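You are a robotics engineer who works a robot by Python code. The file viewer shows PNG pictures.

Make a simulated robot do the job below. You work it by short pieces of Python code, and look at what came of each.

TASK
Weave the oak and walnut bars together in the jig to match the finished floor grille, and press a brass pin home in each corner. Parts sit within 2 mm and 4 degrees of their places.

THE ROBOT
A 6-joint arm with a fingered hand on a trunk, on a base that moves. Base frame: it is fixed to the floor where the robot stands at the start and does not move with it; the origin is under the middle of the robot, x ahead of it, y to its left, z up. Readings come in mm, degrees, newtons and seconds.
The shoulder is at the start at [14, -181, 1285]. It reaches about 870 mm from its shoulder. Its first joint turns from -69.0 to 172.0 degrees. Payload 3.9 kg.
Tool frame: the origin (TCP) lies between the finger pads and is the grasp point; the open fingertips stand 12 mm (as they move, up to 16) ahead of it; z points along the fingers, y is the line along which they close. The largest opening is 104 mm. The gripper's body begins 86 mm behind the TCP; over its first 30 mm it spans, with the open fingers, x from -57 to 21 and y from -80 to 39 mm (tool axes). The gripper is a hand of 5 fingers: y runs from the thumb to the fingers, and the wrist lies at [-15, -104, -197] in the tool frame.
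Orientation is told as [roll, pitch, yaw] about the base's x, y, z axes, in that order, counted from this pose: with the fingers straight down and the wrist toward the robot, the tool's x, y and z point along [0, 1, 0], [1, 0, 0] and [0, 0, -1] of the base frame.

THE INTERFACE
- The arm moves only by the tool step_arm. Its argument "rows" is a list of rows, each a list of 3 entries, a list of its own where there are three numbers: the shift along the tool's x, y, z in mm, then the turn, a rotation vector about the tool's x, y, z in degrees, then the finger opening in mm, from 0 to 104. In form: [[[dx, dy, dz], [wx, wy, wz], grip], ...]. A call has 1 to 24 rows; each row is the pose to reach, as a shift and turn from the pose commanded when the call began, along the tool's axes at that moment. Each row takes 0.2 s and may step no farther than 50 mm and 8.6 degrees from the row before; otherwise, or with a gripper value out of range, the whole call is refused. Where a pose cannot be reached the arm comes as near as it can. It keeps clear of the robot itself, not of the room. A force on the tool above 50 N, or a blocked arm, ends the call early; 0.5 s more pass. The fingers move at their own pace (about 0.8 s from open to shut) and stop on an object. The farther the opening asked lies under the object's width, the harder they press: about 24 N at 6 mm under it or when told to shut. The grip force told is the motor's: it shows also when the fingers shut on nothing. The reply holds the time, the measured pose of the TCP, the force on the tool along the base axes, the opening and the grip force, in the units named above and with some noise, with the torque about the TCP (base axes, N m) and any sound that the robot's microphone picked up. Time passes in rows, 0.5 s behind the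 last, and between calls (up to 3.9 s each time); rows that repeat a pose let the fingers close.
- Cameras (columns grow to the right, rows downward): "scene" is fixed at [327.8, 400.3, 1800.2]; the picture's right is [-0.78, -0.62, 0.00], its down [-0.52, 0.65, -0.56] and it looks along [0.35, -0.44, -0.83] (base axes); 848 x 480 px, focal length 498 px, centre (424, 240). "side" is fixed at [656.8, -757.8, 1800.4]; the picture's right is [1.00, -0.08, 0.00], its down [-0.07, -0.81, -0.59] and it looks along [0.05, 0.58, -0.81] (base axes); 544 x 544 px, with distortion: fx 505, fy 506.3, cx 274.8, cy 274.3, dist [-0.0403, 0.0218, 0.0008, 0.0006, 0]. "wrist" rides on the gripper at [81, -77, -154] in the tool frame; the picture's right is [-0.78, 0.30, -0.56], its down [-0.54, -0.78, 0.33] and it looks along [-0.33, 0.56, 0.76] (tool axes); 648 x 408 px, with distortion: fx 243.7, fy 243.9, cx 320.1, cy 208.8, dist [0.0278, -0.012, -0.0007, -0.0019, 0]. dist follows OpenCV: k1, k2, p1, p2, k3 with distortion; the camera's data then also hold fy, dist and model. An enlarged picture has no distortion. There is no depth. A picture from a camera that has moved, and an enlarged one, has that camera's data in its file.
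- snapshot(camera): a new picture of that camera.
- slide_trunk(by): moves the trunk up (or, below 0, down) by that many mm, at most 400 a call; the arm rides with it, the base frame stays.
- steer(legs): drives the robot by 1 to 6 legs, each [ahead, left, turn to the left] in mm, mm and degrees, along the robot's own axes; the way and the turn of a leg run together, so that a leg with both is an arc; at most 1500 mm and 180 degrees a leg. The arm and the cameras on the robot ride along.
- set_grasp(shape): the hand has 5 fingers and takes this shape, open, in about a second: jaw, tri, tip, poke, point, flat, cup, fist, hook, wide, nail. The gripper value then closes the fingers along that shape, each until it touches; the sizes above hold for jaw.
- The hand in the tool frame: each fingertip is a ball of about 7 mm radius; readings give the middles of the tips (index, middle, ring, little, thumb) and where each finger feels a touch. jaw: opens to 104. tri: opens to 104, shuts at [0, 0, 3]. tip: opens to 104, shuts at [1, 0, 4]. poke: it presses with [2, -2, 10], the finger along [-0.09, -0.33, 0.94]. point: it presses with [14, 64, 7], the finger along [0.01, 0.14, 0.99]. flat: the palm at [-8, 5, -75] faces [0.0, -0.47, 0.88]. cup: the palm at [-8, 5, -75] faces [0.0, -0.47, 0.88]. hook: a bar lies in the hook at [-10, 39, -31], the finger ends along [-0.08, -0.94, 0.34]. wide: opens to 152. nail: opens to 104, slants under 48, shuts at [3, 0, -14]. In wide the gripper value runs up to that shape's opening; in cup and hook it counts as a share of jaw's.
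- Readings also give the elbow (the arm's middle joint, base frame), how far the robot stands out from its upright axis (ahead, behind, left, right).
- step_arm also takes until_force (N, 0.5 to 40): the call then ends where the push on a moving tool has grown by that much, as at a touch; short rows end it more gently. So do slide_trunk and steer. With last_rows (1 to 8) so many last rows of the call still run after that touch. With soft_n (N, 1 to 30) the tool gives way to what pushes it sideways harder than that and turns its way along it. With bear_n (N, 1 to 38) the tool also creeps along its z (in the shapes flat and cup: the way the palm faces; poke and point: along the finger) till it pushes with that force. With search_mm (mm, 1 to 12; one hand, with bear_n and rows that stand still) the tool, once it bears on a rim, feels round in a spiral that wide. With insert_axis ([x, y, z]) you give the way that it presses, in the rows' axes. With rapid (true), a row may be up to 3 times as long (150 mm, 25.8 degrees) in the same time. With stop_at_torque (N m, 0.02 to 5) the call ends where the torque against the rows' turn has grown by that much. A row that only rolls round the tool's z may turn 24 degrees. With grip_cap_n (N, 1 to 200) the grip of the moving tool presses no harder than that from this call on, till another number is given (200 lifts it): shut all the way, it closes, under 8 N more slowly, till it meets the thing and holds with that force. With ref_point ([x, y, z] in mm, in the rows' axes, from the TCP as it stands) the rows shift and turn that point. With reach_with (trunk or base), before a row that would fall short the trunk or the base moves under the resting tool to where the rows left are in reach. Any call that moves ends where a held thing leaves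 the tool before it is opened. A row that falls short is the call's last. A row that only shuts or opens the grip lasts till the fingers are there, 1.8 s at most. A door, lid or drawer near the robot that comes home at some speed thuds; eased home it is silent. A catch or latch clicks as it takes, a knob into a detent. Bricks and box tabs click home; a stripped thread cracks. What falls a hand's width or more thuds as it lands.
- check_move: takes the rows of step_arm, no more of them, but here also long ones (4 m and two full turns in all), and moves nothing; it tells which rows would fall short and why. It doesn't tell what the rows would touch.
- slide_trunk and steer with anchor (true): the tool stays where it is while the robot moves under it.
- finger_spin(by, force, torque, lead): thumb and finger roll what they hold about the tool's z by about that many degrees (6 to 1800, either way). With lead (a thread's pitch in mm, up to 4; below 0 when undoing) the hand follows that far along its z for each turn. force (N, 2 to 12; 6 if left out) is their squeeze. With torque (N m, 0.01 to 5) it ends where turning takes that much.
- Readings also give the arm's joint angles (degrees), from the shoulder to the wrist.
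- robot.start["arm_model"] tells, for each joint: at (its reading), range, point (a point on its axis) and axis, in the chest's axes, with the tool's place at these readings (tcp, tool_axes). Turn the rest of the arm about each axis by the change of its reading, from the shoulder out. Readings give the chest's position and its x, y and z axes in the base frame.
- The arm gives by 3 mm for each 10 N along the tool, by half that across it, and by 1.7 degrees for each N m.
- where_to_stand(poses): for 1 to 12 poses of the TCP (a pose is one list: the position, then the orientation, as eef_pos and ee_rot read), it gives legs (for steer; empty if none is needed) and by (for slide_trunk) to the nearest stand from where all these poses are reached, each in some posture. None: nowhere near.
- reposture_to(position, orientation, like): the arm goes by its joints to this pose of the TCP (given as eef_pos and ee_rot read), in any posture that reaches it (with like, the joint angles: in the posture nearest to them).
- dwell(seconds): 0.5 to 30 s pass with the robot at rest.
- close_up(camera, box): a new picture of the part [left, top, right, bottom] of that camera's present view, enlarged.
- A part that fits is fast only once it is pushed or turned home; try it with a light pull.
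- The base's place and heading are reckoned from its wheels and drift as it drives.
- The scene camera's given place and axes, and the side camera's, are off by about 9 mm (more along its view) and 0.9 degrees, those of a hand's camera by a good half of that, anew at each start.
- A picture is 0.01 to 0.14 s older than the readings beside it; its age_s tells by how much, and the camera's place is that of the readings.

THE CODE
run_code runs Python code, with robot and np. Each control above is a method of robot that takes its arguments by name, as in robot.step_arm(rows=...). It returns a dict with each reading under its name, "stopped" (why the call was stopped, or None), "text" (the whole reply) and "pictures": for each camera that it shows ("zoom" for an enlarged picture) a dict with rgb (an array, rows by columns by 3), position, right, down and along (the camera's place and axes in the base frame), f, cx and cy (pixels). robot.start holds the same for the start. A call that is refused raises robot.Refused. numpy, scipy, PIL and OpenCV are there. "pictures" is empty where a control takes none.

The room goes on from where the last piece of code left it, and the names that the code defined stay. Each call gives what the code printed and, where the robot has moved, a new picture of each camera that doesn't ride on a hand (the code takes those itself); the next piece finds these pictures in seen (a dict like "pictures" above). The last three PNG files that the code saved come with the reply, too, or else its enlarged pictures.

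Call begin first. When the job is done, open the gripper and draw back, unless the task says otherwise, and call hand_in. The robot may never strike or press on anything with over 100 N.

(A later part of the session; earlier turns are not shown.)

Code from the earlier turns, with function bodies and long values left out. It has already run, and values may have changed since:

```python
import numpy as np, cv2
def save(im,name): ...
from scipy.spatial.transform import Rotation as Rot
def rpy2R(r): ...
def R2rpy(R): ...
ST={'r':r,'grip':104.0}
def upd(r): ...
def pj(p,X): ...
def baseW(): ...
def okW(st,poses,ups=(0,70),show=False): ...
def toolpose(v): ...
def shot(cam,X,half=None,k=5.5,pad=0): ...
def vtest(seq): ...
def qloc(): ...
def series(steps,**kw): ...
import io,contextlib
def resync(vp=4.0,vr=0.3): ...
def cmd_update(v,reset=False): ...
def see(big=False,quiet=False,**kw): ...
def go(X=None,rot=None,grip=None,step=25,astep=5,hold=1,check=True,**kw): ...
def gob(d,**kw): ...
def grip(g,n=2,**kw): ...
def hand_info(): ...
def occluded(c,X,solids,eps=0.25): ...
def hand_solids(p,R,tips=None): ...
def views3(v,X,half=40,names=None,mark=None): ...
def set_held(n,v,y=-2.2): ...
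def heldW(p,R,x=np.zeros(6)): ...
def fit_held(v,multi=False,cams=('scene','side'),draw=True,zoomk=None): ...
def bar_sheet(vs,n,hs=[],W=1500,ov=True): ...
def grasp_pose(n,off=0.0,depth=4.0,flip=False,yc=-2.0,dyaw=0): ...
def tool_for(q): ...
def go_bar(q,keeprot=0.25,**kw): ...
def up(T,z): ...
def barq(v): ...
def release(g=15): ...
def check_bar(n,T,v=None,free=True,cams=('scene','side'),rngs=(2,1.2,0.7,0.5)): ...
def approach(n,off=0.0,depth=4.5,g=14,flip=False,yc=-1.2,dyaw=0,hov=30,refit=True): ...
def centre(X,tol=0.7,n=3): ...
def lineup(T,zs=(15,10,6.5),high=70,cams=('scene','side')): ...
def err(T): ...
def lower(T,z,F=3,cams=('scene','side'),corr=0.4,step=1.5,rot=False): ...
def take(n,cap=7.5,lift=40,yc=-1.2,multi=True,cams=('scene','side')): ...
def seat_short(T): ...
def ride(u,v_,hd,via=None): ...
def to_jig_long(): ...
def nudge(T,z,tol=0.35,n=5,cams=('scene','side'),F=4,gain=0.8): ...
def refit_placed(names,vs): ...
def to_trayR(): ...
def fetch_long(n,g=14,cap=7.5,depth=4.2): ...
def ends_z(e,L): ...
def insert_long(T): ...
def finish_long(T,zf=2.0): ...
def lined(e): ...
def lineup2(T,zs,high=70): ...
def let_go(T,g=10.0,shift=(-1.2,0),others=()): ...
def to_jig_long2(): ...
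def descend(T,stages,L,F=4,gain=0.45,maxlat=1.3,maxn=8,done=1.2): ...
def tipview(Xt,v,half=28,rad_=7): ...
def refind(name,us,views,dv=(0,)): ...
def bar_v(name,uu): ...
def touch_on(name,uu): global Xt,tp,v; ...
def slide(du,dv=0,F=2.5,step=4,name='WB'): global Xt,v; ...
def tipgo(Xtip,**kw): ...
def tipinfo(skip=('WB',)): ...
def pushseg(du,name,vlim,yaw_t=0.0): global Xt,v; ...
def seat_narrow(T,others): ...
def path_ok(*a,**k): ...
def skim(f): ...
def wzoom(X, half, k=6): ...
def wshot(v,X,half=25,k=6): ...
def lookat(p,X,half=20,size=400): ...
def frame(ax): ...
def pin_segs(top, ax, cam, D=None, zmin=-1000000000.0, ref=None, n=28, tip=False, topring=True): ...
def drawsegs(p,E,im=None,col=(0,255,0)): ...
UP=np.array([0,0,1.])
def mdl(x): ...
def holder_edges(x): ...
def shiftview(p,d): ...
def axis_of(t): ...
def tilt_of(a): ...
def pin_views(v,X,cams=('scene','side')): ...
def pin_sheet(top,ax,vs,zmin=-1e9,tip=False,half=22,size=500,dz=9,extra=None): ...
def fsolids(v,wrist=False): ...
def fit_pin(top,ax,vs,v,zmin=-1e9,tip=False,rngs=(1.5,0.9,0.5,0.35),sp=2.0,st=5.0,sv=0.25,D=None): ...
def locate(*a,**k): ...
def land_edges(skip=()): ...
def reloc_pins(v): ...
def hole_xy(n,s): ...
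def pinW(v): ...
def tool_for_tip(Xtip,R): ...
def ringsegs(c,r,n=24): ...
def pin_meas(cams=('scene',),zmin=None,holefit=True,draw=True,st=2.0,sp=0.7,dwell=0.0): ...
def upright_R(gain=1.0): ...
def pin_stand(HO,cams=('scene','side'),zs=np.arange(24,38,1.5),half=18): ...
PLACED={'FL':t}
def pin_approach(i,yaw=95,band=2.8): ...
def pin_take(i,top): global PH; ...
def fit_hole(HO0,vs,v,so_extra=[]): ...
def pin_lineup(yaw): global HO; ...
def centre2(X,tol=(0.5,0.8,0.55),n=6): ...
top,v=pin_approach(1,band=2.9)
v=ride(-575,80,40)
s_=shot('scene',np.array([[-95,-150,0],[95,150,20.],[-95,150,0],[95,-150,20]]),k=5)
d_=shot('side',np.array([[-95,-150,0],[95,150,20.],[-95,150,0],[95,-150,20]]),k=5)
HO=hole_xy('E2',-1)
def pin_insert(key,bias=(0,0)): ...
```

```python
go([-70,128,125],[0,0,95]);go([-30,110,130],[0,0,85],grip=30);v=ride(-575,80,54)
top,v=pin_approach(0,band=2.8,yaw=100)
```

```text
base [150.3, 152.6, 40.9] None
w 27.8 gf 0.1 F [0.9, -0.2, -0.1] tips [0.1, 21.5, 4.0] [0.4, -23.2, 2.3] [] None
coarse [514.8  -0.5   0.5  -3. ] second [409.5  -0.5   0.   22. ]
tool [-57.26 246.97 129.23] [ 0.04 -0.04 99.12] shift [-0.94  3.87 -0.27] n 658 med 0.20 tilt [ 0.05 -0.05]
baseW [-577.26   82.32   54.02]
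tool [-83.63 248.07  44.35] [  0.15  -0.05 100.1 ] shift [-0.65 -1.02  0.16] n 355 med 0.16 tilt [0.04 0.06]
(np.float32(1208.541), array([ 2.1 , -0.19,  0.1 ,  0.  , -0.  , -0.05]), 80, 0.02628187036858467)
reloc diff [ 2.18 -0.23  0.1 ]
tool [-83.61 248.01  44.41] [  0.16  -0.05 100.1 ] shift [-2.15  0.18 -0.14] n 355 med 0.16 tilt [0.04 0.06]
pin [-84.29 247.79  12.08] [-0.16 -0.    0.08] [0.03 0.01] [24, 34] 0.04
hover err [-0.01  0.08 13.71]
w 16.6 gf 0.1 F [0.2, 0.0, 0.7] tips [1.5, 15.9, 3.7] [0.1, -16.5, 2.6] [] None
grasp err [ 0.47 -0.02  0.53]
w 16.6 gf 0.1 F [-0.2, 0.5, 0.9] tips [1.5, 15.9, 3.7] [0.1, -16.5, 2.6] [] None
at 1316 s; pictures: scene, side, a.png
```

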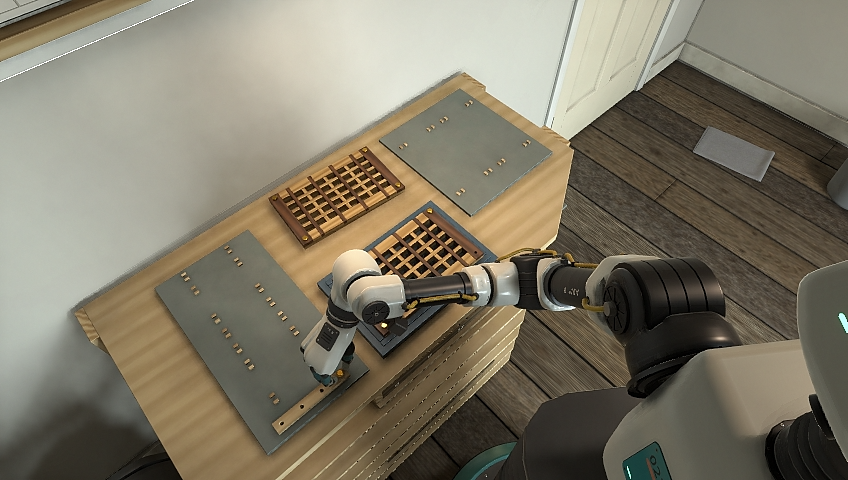

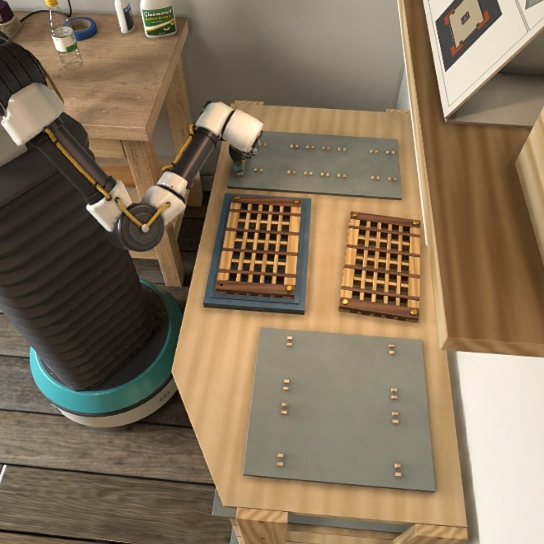

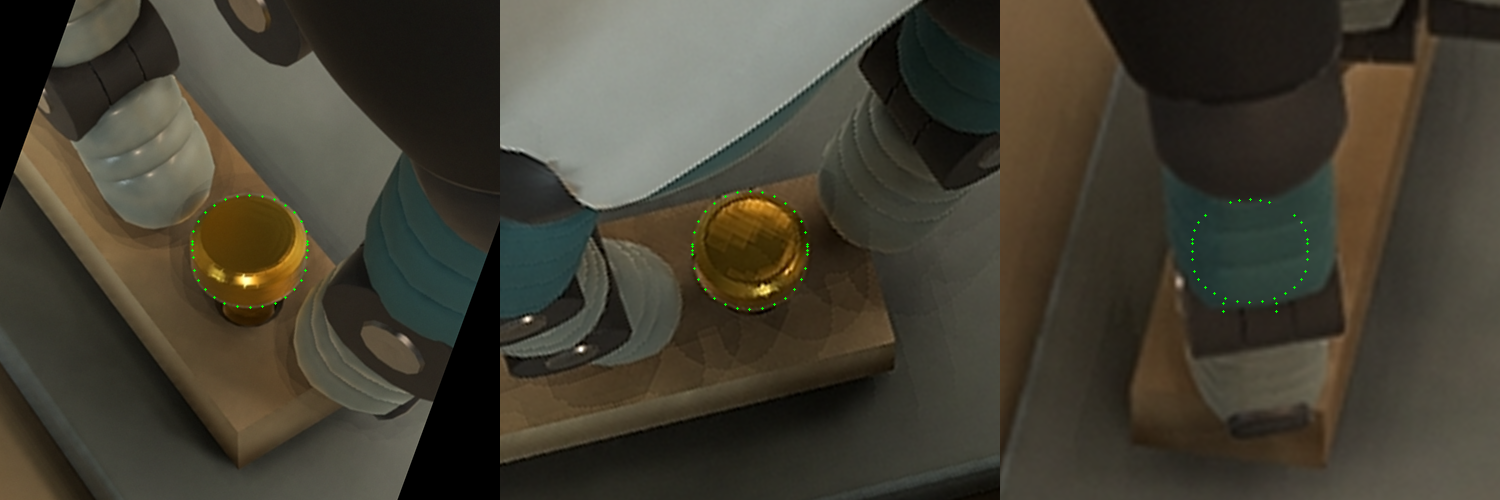

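```python
X=ST['X']+[-0.1,0,-0.2];centre2(X,tol=(0.6,0.8,0.5));hand_info();pin_take(0,top)
```

```text
centre [ 0.58 -0.05  0.78]
centre [-0.65  0.02  0.26]
centre [ 0.25  2.29 -1.09]
centre [ 0.15 -0.8   0.4 ]
centre [ 0.17 -0.78  0.51]
centre [-0.16  0.22 -0.31]
w 16.6 gf 0.0 F [0.6, -0.6, 0.4] tips [1.5, 15.9, 3.7] [0.1, -16.5, 2.6] [] None
w 8.4 gf 5.5 F [-0.1, -0.5, 0.2] tips [0.5, 10.5, 3.7] [-0.1, -12.2, 3.2] ['touch: [[-0.1, 6.2, 3.7], -, -, -, [0.0, -6.4, 2.8]]'] None
w 8.4 gf 6.6 F [-0.3, -1.0, 0.4] tips [0.5, 10.5, 3.7] [-0.1, -12.2, 3.2] ['touch: [[0.4, 4.8, 3.5], -, -, -, [-0.2, -6.4, 3.0]]'] None
[-0.14  0.38  0.19] [ 0.31 -0.54] [15, 14]
w 8.5 gf 6.0 F [0.4, 0.0, -0.3] tips [0.5, 10.5, 3.7] [1.6, -11.6, 3.4] ['touch: [[1.4, 7.3, 3.7], -, -, -, [0.7, -5.9, 2.3]]'] None
w 8.5 gf 5.9 F [-0.1, 0.3, 0.5] tips [0.5, 10.5, 3.7] [1.6, -11.6, 3.4] ['touch: [[0.8, 7.0, 3.9], -, -, -, [1.4, -5.9, 2.8]]'] None
{'t': array([ 0.76, -0.48, -0.6 ]), 'a': array([-0.  ,  0.03, -1.  ])} [-0.11  1.53] [22, 21] 0.08
at 1332 s; pictures: scene, side, a.png
```

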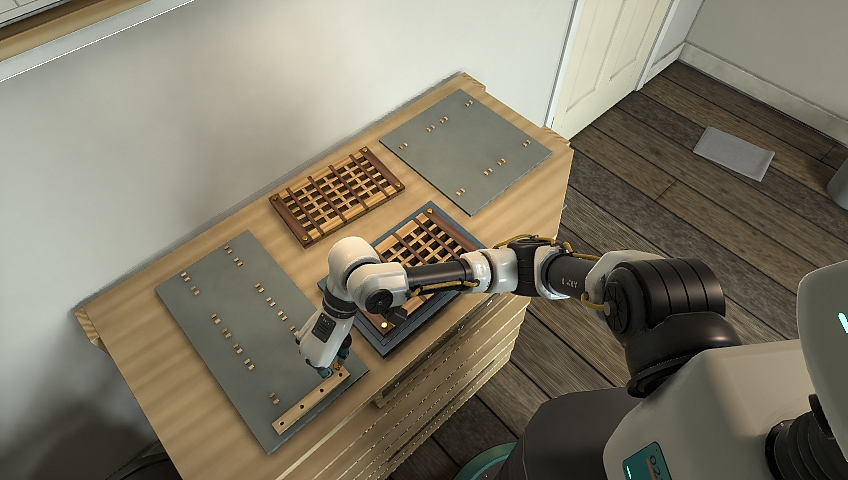

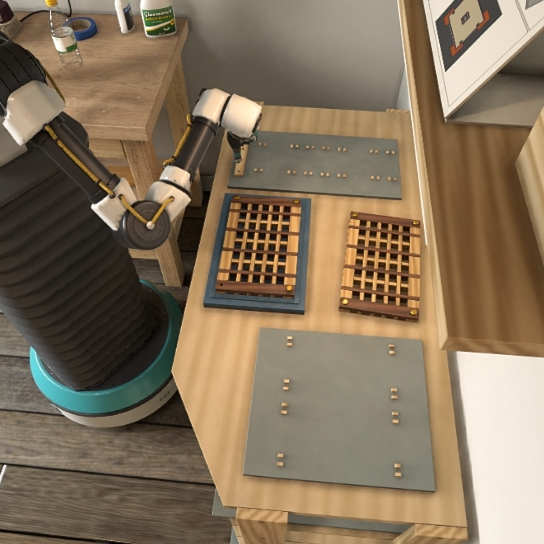

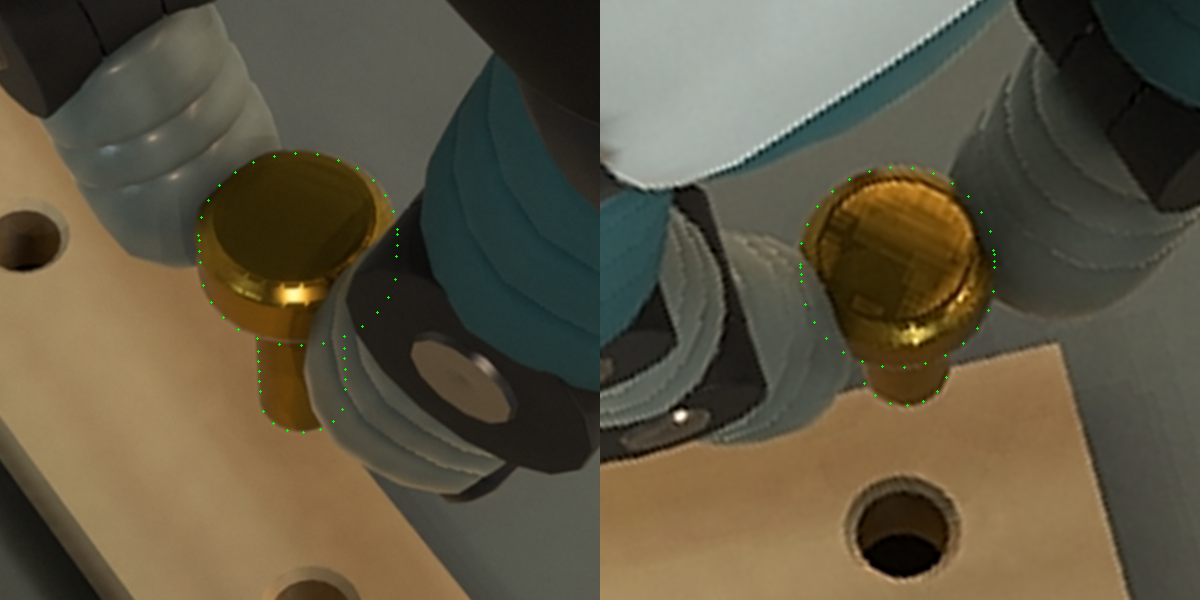

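```python
go([-75,248,120]);go([-40,245,125],[0,0,115],astep=4);v=ride(-575,80,17)
HO=hole_xy('E1',-1);print(HO);e,tl=pin_lineup(80)
```

```text
base [148.4, 157.4, 4.6] None
w 8.6 gf 6.1 F [0.5, 0.5, 0.0] tips [0.5, 10.5, 3.7] [-0.4, -12.1, 3.1] ['touch: [[-0.2, 7.6, 3.6], -, -, -, [0.9, -5.4, 3.1]]'] None
coarse [520.7   1.8   7.5  11.5] second [434.   2. -18.  10.]
tool [ -51.26 -114.94  124.98] [-0.08  0.24 77.66] shift [ -5.27 -14.11   0.4 ] n 2647 med 0.22 tilt [-0.01  0.13]
baseW [-579.88   85.57   16.26]
[ -72.77 -127.87   19.15]
tool [ -72.48 -125.23   59.7 ] [-0.2  -0.19 79.91] shift [ 0.49 -0.7   0.52] n 2037 med 0.17 tilt [-0.09  0.12]
w 7.4 gf 5.8 F [-0.2, -0.3, -0.2] tips [0.5, 10.5, 3.7] [-0.2, -12.2, 3.3] ['touch: [[0.6, 6.4, 4.0], -, -, -, [-0.4, -6.6, 2.9]]'] None
hole [ -72.72 -127.82] [0.05 0.04] [24, 24, 24] 0.09
tip err [ 0.07 -0.48 10.92] tilt [0.18 1.58] d [ 0.45  0.2  -0.05] [25, 20] 0.07 F [0.1, 0.3, -0.5]
tip err [ 0.12 -0.28  5.53] tilt [0.53 0.2 ] d [ 0.11  0.   -0.13] [24, 20] 0.1 F [0.7, -1.3, 0.1]
tip err [-0.02 -0.84  1.8 ] tilt [0.78 0.04] d [ 0.03 -0.03 -0.15] [24, 20] 0.09 F [0.3, 1.0, -0.7]
tip err [-0.11  0.33  2.28] tilt [0.83 0.06] d [ 0.03 -0.03 -0.01] [24, 20] 0.08 F [0.5, 0.0, 1.2]
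at 1345 s; pictures: scene, side, a.png
```

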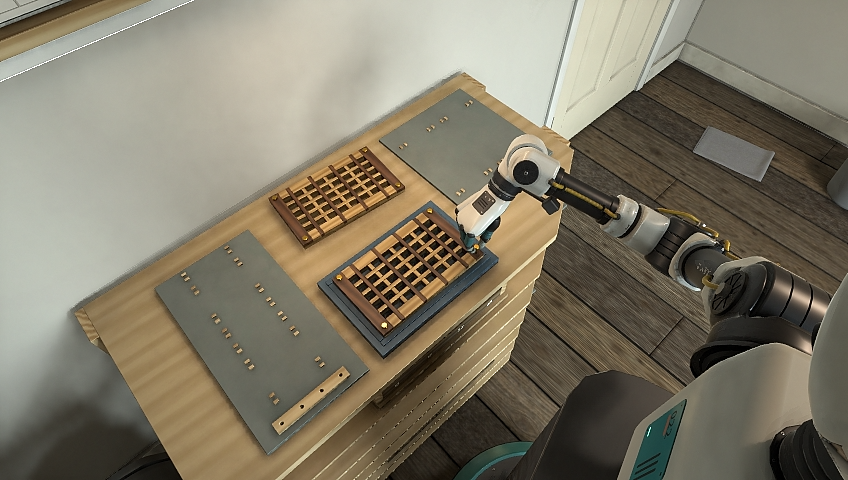

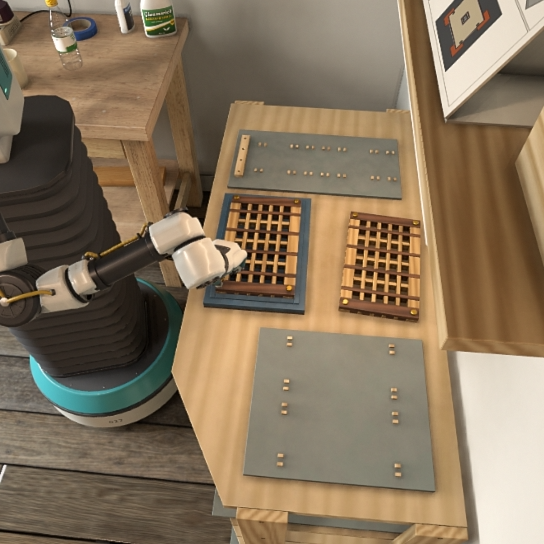

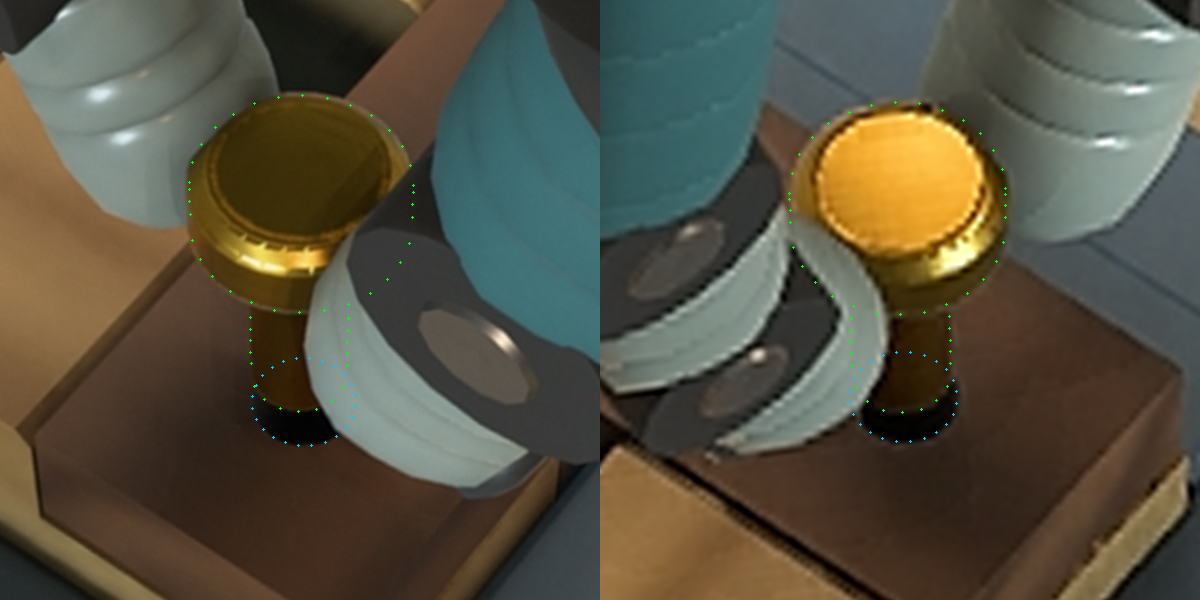

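```python
pin_insert('NR',bias=(-0.3,-0.1));print(PLACED)
```

```text
w 7.4 gf 6.5 F [0.2, -0.2, -0.2] tips [0.5, 10.5, 3.7] [-0.2, -12.2, 3.3] ['touch: [[1.6, 6.9, 4.4], -, -, -, [0.4, -5.9, 3.9]]'] None
tip err [ 0.38  0.31 -4.16] tilt [0.92 0.2 ] d [-0.13  0.09 -0.04] [16, 13] 0.08 F [0.6, 0.3, 0.0]
w 6.4 gf 5.8 F [0.1, -0.3, -0.1] tips [1.6, 12.2, 3.3] [1.4, -11.3, 3.3] ['touch: [[0.8, 6.6, 3.9], -, -, -, [1.4, -4.7, 4.4]]'] None
tip err [-0.8   0.34 -8.1 ] tilt [0.98 0.09] d [-0.36  0.46 -0.06] [15, 8] 0.09 F [1.0, 0.2, 0.4]
w 18.5 gf 0.0 F [-0.3, -0.1, -0.2] tips [-0.2, 17.9, 4.2] [-0.2, -17.5, 3.0] [] None
pin top [ -73.15 -128.15   29.12] over wood 9.97 tilt [0.08 0.07] [32, 30, 25] 0.11
{'FL': array([ 73.67, 127.78,  28.7 ]), 'FR': array([  73.53, -128.24,   28.39]), 'NL': array([-73.05, 127.91,  28.58]), 'NR': array([ -73.15, -128.15,   29.12])}
at 1353 s; pictures: scene, side, a.png
```

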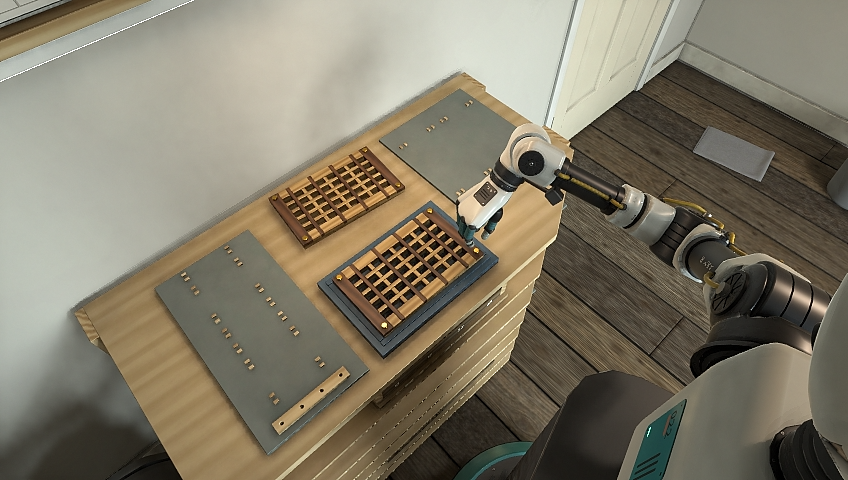

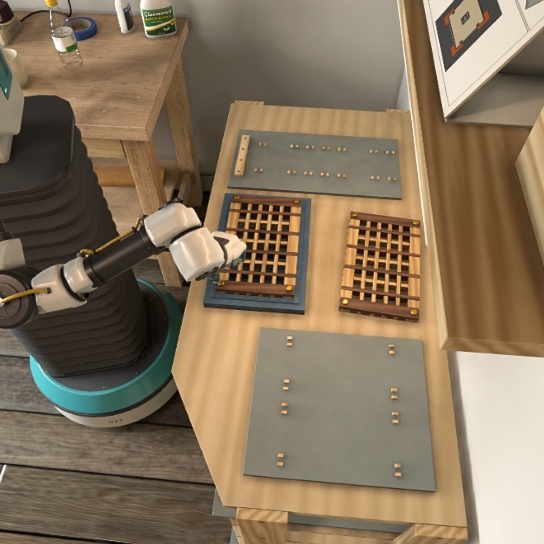

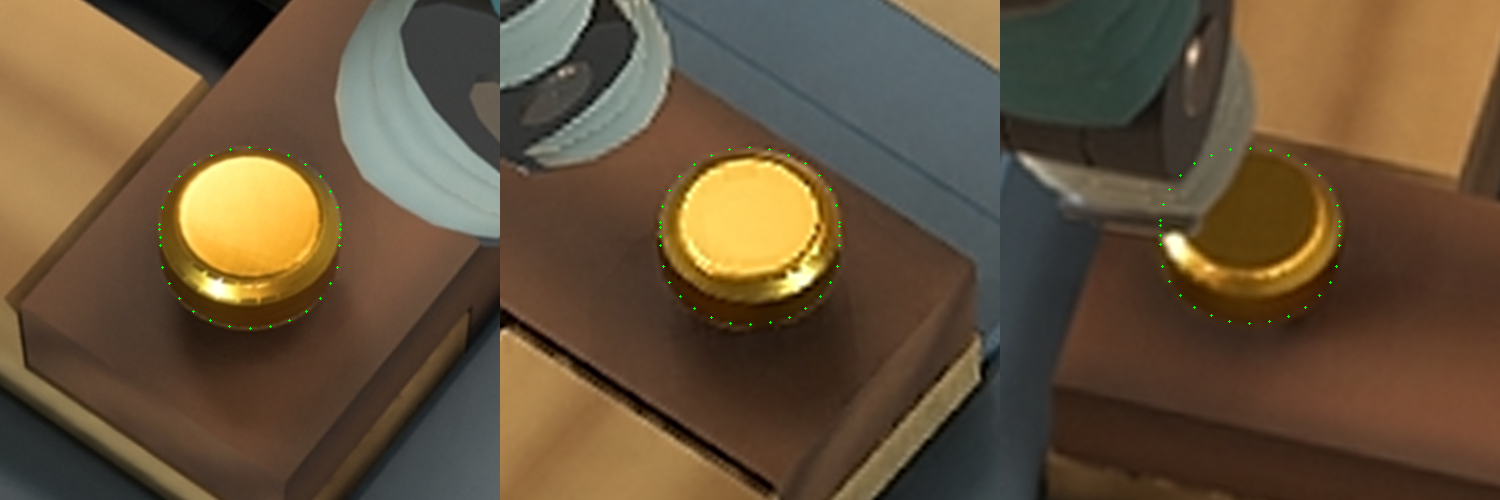

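```python
gob((0,0,50));r=grip(19,n=1,grip_cap_n=200)
r=upd(robot.set_grasp(shape='poke'));print(r['fingertips'][0],r['grip_width'])
r=upd(robot.dwell(seconds=2));print(r['fingertips'],r['grip_width'])
r=grip(104,n=3);r=upd(robot.dwell(seconds=1));print(r['fingertips'],r['grip_width'])
v=see();p,R=toolpose(v);Xt=p+R@np.array(r['fingertips'][0]);save(tipview(Xt,v,45),'a')
```

```text
[3.5, -7.1, 0.4] 0.3
[[4.6, -11.6, -2.3], [-8.8, -4.1, -46.8], [-24.6, -7.1, -54.9], [-37.2, -7.7, -61.8], [15.4, 4.9, -35.4]] 0.3
[[4.6, -11.6, -2.3], [-8.8, -4.1, -46.8], [-24.6, -7.1, -54.9], [-37.2, -7.7, -61.8], [15.4, 4.9, -35.4]] 0.3
tool [ -71.51 -128.21  119.08] [ 0.32 -1.1  79.95] shift [0.58 0.36 0.9 ] n 2191 med 0.22 tilt [-0.12 -0.06]
at 1361 s; pictures: scene, side, a.png
```

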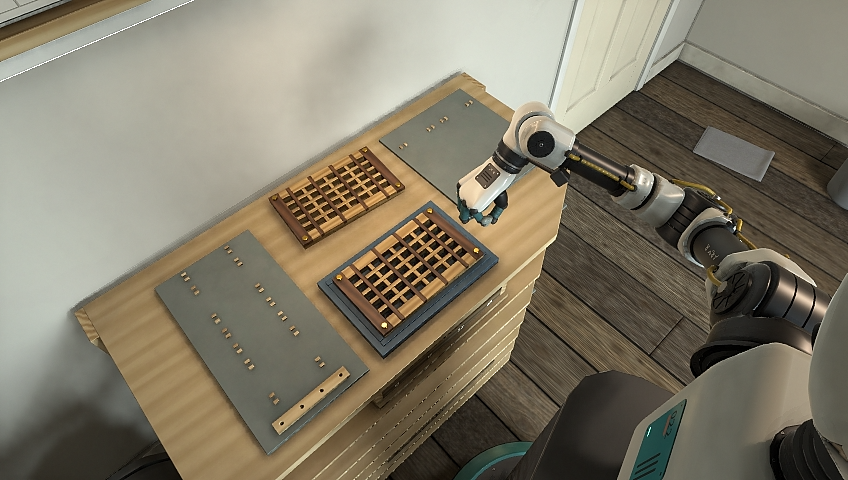

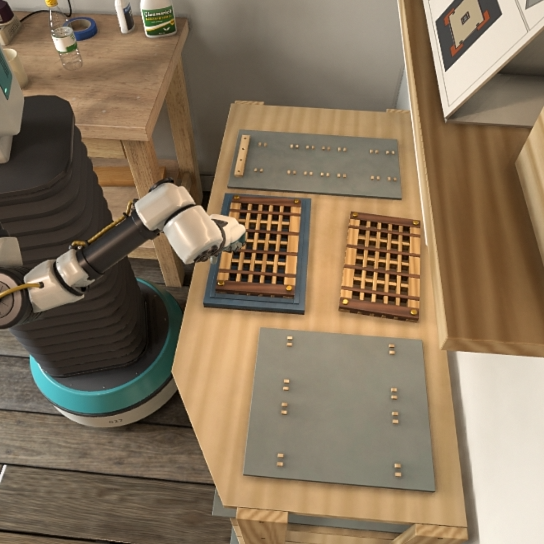

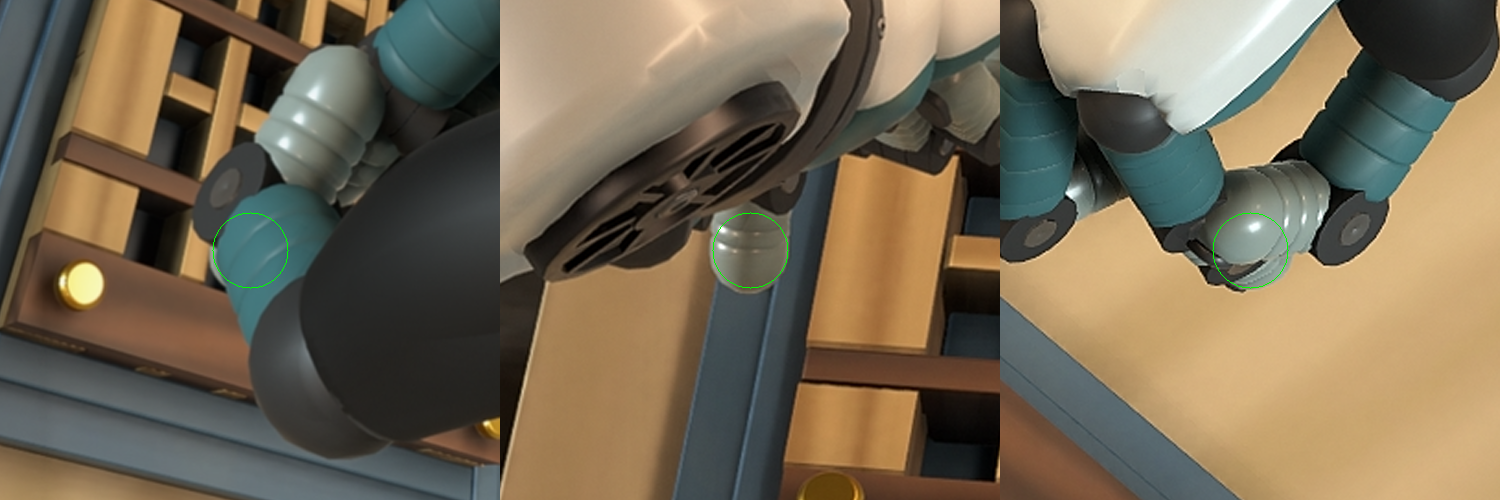

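```python
r=upd(robot.set_grasp(shape='point'));r=grip(0,n=2);r=upd(robot.dwell(seconds=1.5));print(r['fingertips'])
tp=np.array([14.1,62.8,-0.3]);fd=np.array([0.01,0.14,0.99]);fd/=np.linalg.norm(fd)
Rt=Rot.from_rotvec(np.cross(fd,[0,0,1.])/np.linalg.norm(np.cross(fd,[0,0,1.]))*np.arccos(fd[2])).as_matrix()
def Rpress(yaw): return rpy2R([0,0,yaw])@Rt
print(Rpress(80)@fd,R2rpy(Rpress(80)))
b_=baseW()
for key,Xp in PLACED.items():
    out=[]
    for yaw in (45,60,75,90):
        Rr=Rpress(yaw);P_=list(Xp+[0,0,3]-Rr@tp)+list(R2rpy(Rr))
        sc_=[(int(okW((-577,82,hd,23),[P_],ups=(0,50))),hd) for hd in range(4,50,4)]
        out.append((yaw,sorted(sc_)[::-1][:3]))
    print(key,out)
```

```text
[[12.8, 58.9, 2.7], [-9.9, -5.8, -58.0], [-25.4, -10.0, -62.8], [-37.0, -10.0, -66.6], [16.8, 30.6, -27.7]]
[-0. -0. -1.] [-0.58  8.05 79.96]
FL [(45, [(28, 40), (24, 44), (24, 36)]), (60, [(30, 40), (25, 44), (24, 36)]), (75, [(28, 44), (26, 40), (21, 36)]), (90, [(25, 44), (24, 48), (19, 40)])]
FR [(45, [(30, 20), (27, 24), (25, 16)]), (60, [(28, 24), (24, 20), (23, 28)]), (75, [(23, 28), (20, 32), (19, 24)]), (90, [(15, 36), (14, 32), (13, 40)])]
NL [(45, [(11, 32), (10, 36), (8, 28)]), (60, [(16, 32), (14, 36), (10, 28)]), (75, [(20, 36), (17, 32), (12, 40)]), (90, [(23, 36), (19, 40), (13, 32)])]
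NR [(45, [(25, 8), (21, 12), (16, 4)]), (60, [(26, 12), (20, 8), (15, 16)]), (75, [(24, 16), (19, 12), (11, 20)]), (90, [(23, 20), (15, 16), (11, 24)])]
at 1365 s; pictures: scene, side
```

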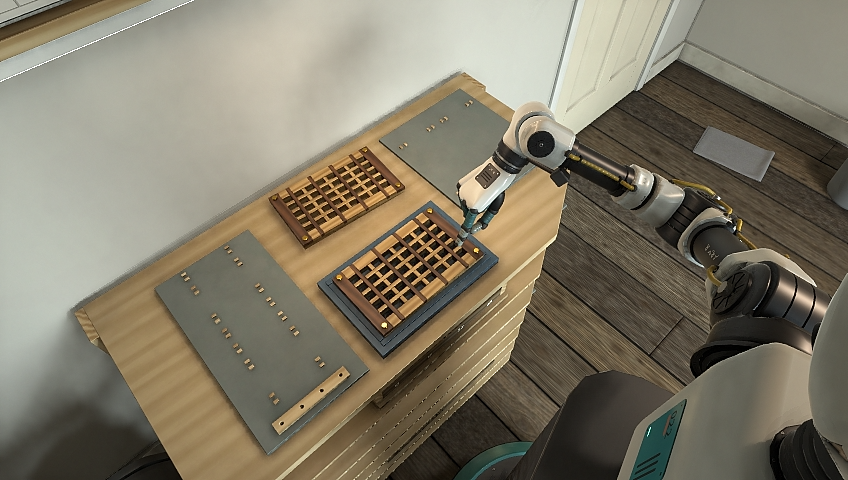

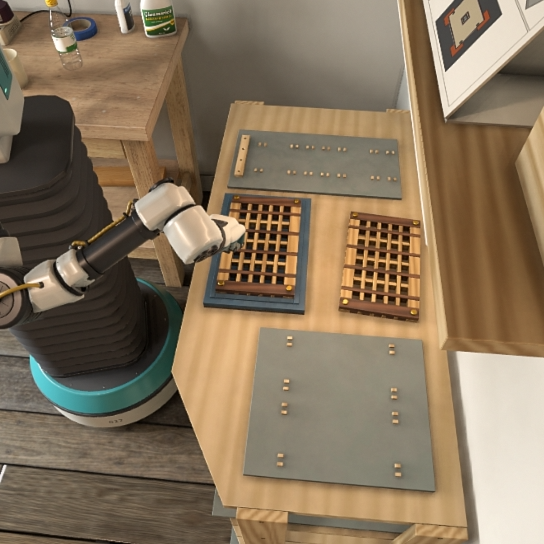

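```python
def tipnow(n=1):
    r=upd(robot.dwell(seconds=0.5));return np.array(r['fingertips'][0]),r
def tip_to(Xt,R,**kw): return go(np.array(Xt,float)-R@tp,R,**kw)
def press_sheet(v,Xt,Xp,half=20):
    vs=[wshot(v,Xt,half=30),shot('scene',Xt,half=35,k=6),shot('side',Xt,half=35,k=6)];ims=[]
    for p_ in vs:
        l_=lookat(p_,0.5*(Xt+Xp),half,500);im=drawsegs(l_,pin_segs(Xp,UP,l_['position'],zmin=19.5,topring=False))
        uv=pj(l_,Xt[None])[0];cv2.circle(im,(int(round(uv[0])),int(round(uv[1]))),int(7*250/half),(0,200,255),1);ims.append(im)
    save(np.hstack(ims),'a');return vs
tp,r=tipnow();print(tp)
RPp=Rpress(75);Xp=PLACED['NR']
tip_to(Xp+[0,0,70],RPp);v=see();tip_to(Xp+[0,0,13],RPp,step=10);tp,r=tipnow();v=see();p,R=toolpose(v);Xt=p+R@tp;print(tp,Xt-Xp)
vs=press_sheet(v,Xt,Xp,half=26)
```

```text
[12.8 58.9  2.7]
tool [ -75.85 -187.31  110.2 ] [-0.63  7.94 74.88] shift [-0.61 -0.44  0.92] n 2620 med 0.21 tilt [-0.05 -0.01]
tool [ -76.44 -187.55   52.92] [-0.62  7.95 74.89] shift [-0.61 -0.14 -0.69] n 2712 med 0.18 tilt [-0.05 -0.01]
[12.8 58.9  2.7] [-0.51 -0.14 12.84]
at 1370 s; pictures: scene, side, a.png
```

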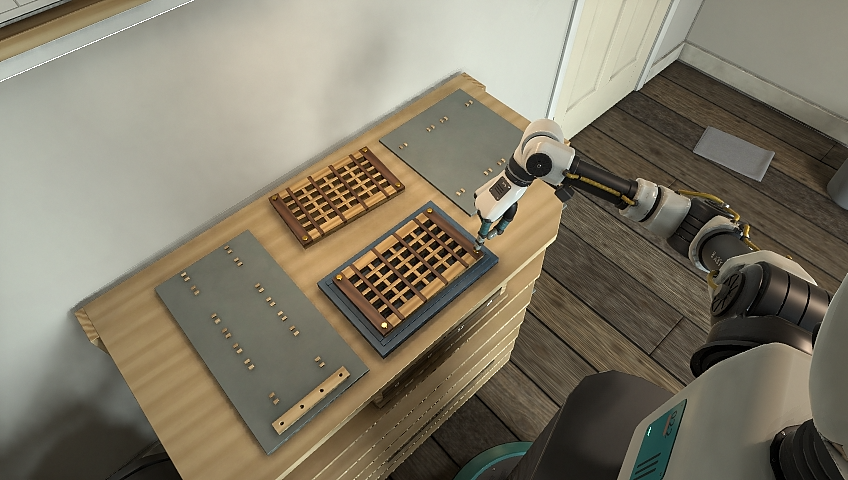

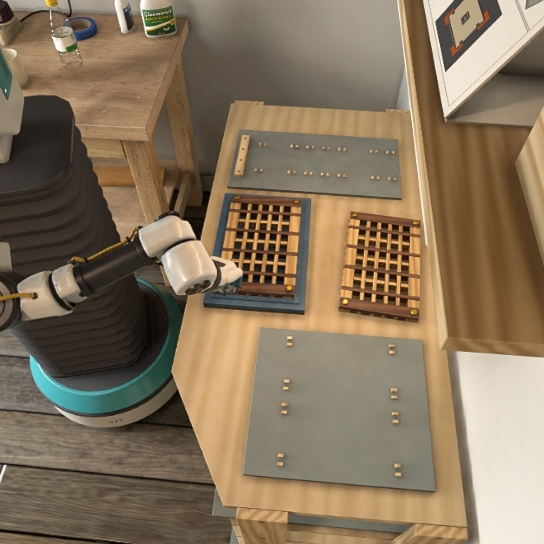

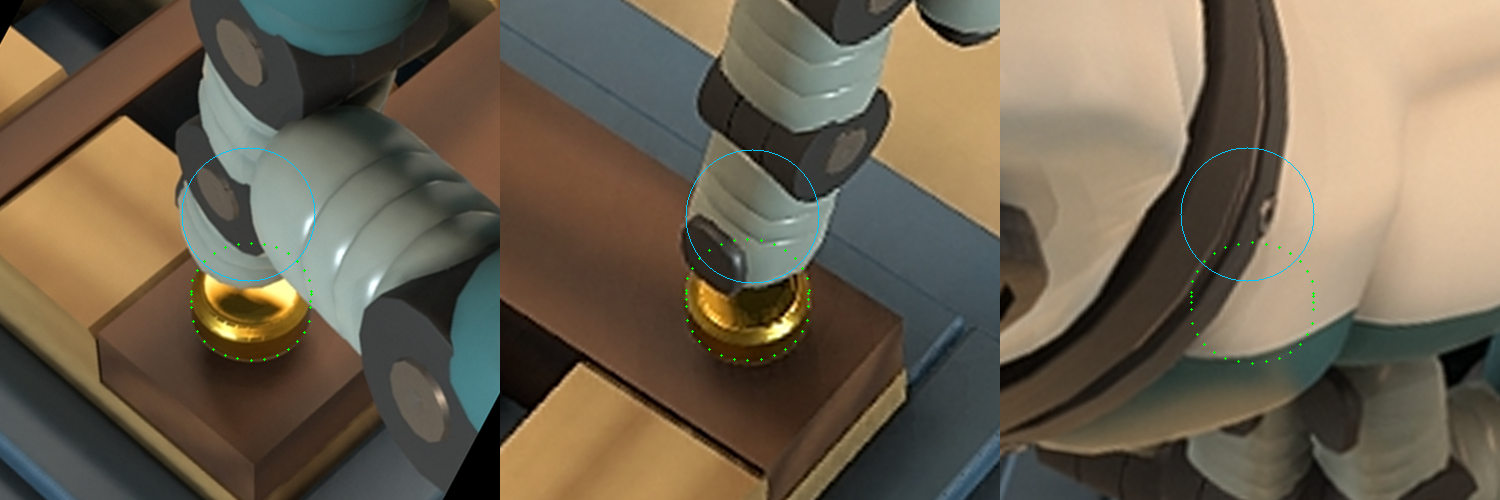

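```python
def press_state(Xp,label=''):
    tp_,r=tipnow();v=see(quiet=True);p,R=toolpose(v);Xt=p+R@tp_
    print(label,'tip-pin',Xt[:2]-Xp[:2],'tip z',round(Xt[2],2),'tp',tp_,'F',r.get('mean force',r['force']),'touch' in r['text']);return Xt,v
def snd(r):
    return [l for l in r['text'].split('\n') if any(w in l.lower() for w in ('sound','heard','click','snap','crack','thud'))]
r=gob((0.3,0.4,-8),step=1.5,until_force=3);print(r['stopped'],snd(r));Xt,v=press_state(Xp,'touch')
r=gob((0,0,0),hold=10,bear_n=12);print(r['stopped'],r['force'],snd(r));Xt,v=press_state(Xp,'12N')
vs=press_sheet(v,Xt,Xp,half=26)
```

```text
None []
touch tip-pin [0.38 5.26] tip z 36.42 tp [13.9 64.1  0.2] F [0.0, 0.11, -0.04] False
None [-2.0, -2.4, 11.9] []
  (cmd off by [ 0.34  0.52 -9.28] )
12N tip-pin [0.31 4.72] tip z 27.95 tp [13.8 62.4  0.5] F [-1.52, -2.39, 11.11] True
at 1376 s; pictures: scene, side, a.png
```

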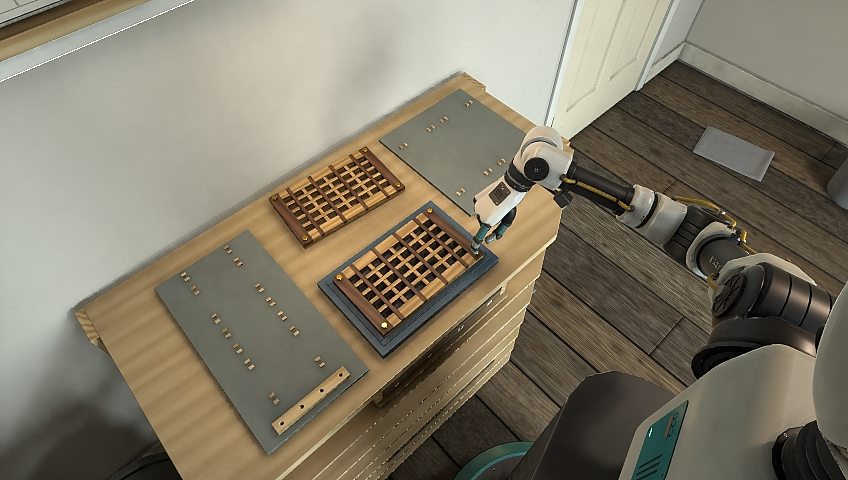

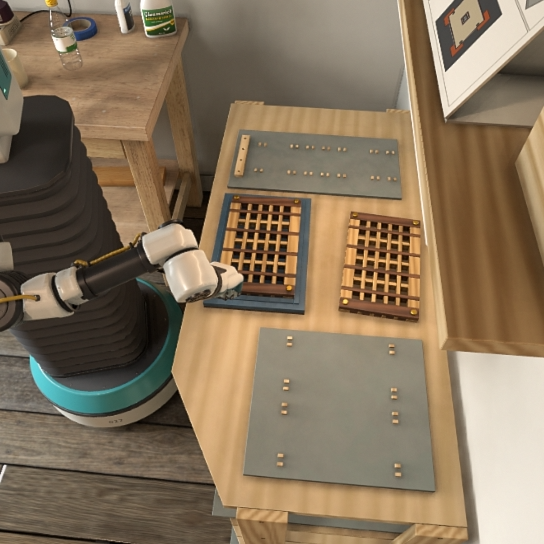

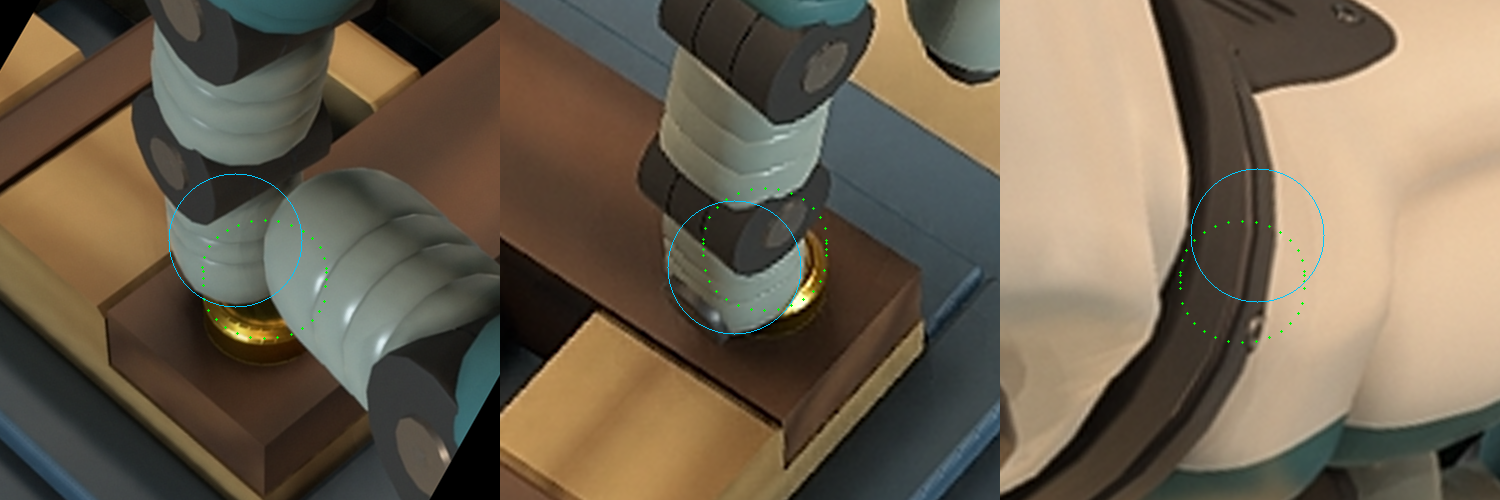

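```python
r=gob((0,0,8),step=2);resync();gob((0,0,10),step=4);tp_,r=tipnow();print(tp_)
gob((25,0,25));HO=np.r_[PLACED['NR'][:2],19.15];t=pin_stand(HO,zs=np.arange(23,30,1.5))
```

```text
[14.2 62.7 -0.3]
pin top [ -73.06 -128.1    24.66] over wood 5.51 tilt [0.01 0.03] [31, 34, 0] 0.07
at 1380 s; pictures: scene, side, a.png
```

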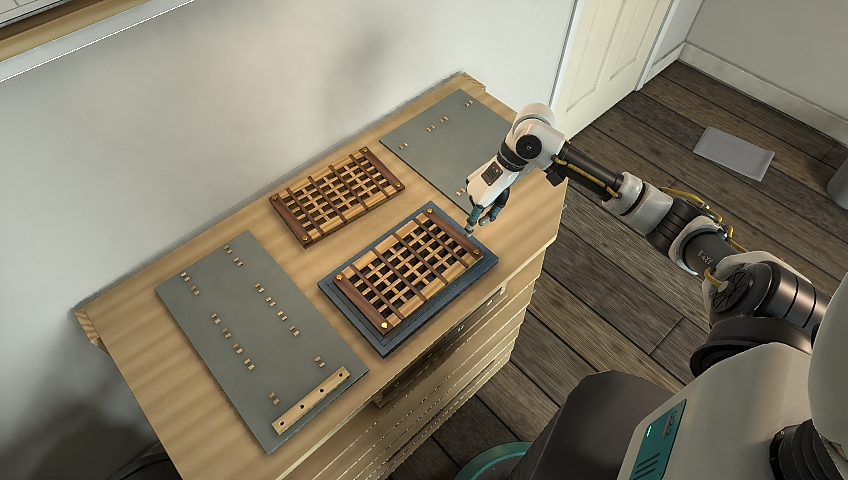

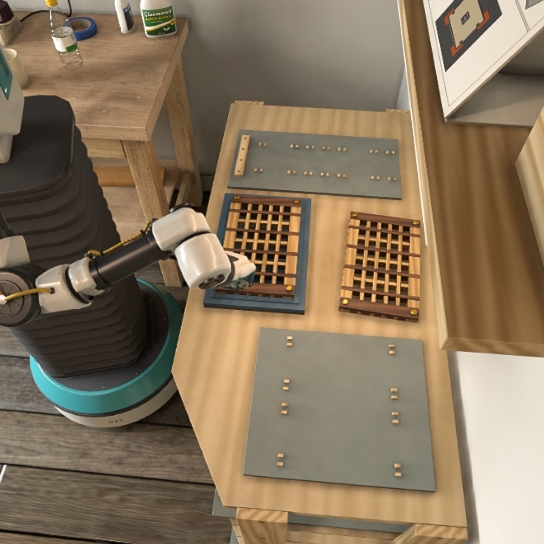

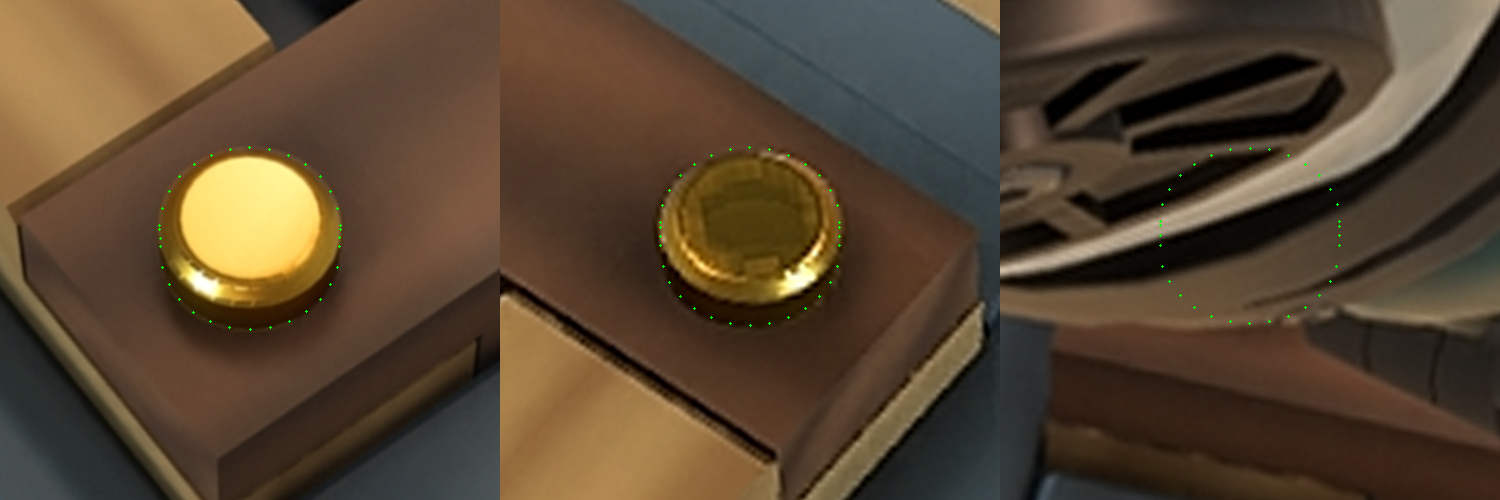

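```python
tp=np.array([14.0,62.9,0.0])
def press_pin(key,yaw,Fs=(12,22),ztop=None):
    global HO
    Xp=PLACED[key].copy();Rr=Rpress(yaw)
    tip_to(Xp+[0,0,45],Rr);v=see(quiet=True);tip_to(Xp+[0,0,12],Rr,step=10);Xt,v=press_state(Xp,'hover')
    p,R=toolpose(v);Xn=p+R@tp
    if np.abs(Xt-Xn).max()>2.5: print('finger not nominal');return
    r=gob((0.7*(Xp[0]-Xn[0]),0.7*(Xp[1]-Xn[1]),Xp[2]+5.5-Xn[2]),step=1.5,until_force=3);Xt,v=press_state(Xp,'touch')
    if np.hypot(*(Xt-Xp)[:2])>2.8: print('off centre');return
    for F in Fs:
        r=gob((0,0,0),hold=10,bear_n=F);print(r['stopped'],snd(r));
        with contextlib.redirect_stdout(io.StringIO()) as o: Xt,v=press_state(Xp,'%dN'%F)
        print(o.getvalue().split('\n')[-2])
        if np.hypot(*(Xt-Xp)[:2])>3.5: print('slid');break
    r=gob((0,0,12),step=2);resync();gob((0,0,10),step=4);gob((25,0,25))
    HO=np.r_[Xp[:2],19.15];PLACED[key]=pin_stand(HO,zs=np.arange(23,30,1.5))
PLACED['NR']=t;press_pin('NR',75,Fs=(22,))
```

```text
hover tip-pin [-1.    0.57] tip z 36.96 tp [14.2 62.7 -0.3] F [-0.5, -0.16, 0.12] False
touch tip-pin [0.71 0.6 ] tip z 31.83 tp [14.2 62.6 -0.9] F [-0.52, -0.21, 1.72] True
None []
22N tip-pin [1.32 1.49] tip z 28.97 tp [13.9 62.8  0.1] F [-1.44, -2.7, 20.94] True
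pin top [ -73.07 -128.43   24.68] over wood 5.53 tilt [0.03 0.08] [33, 33, 0] 0.06
at 1395 s; pictures: scene, side, a.png
```

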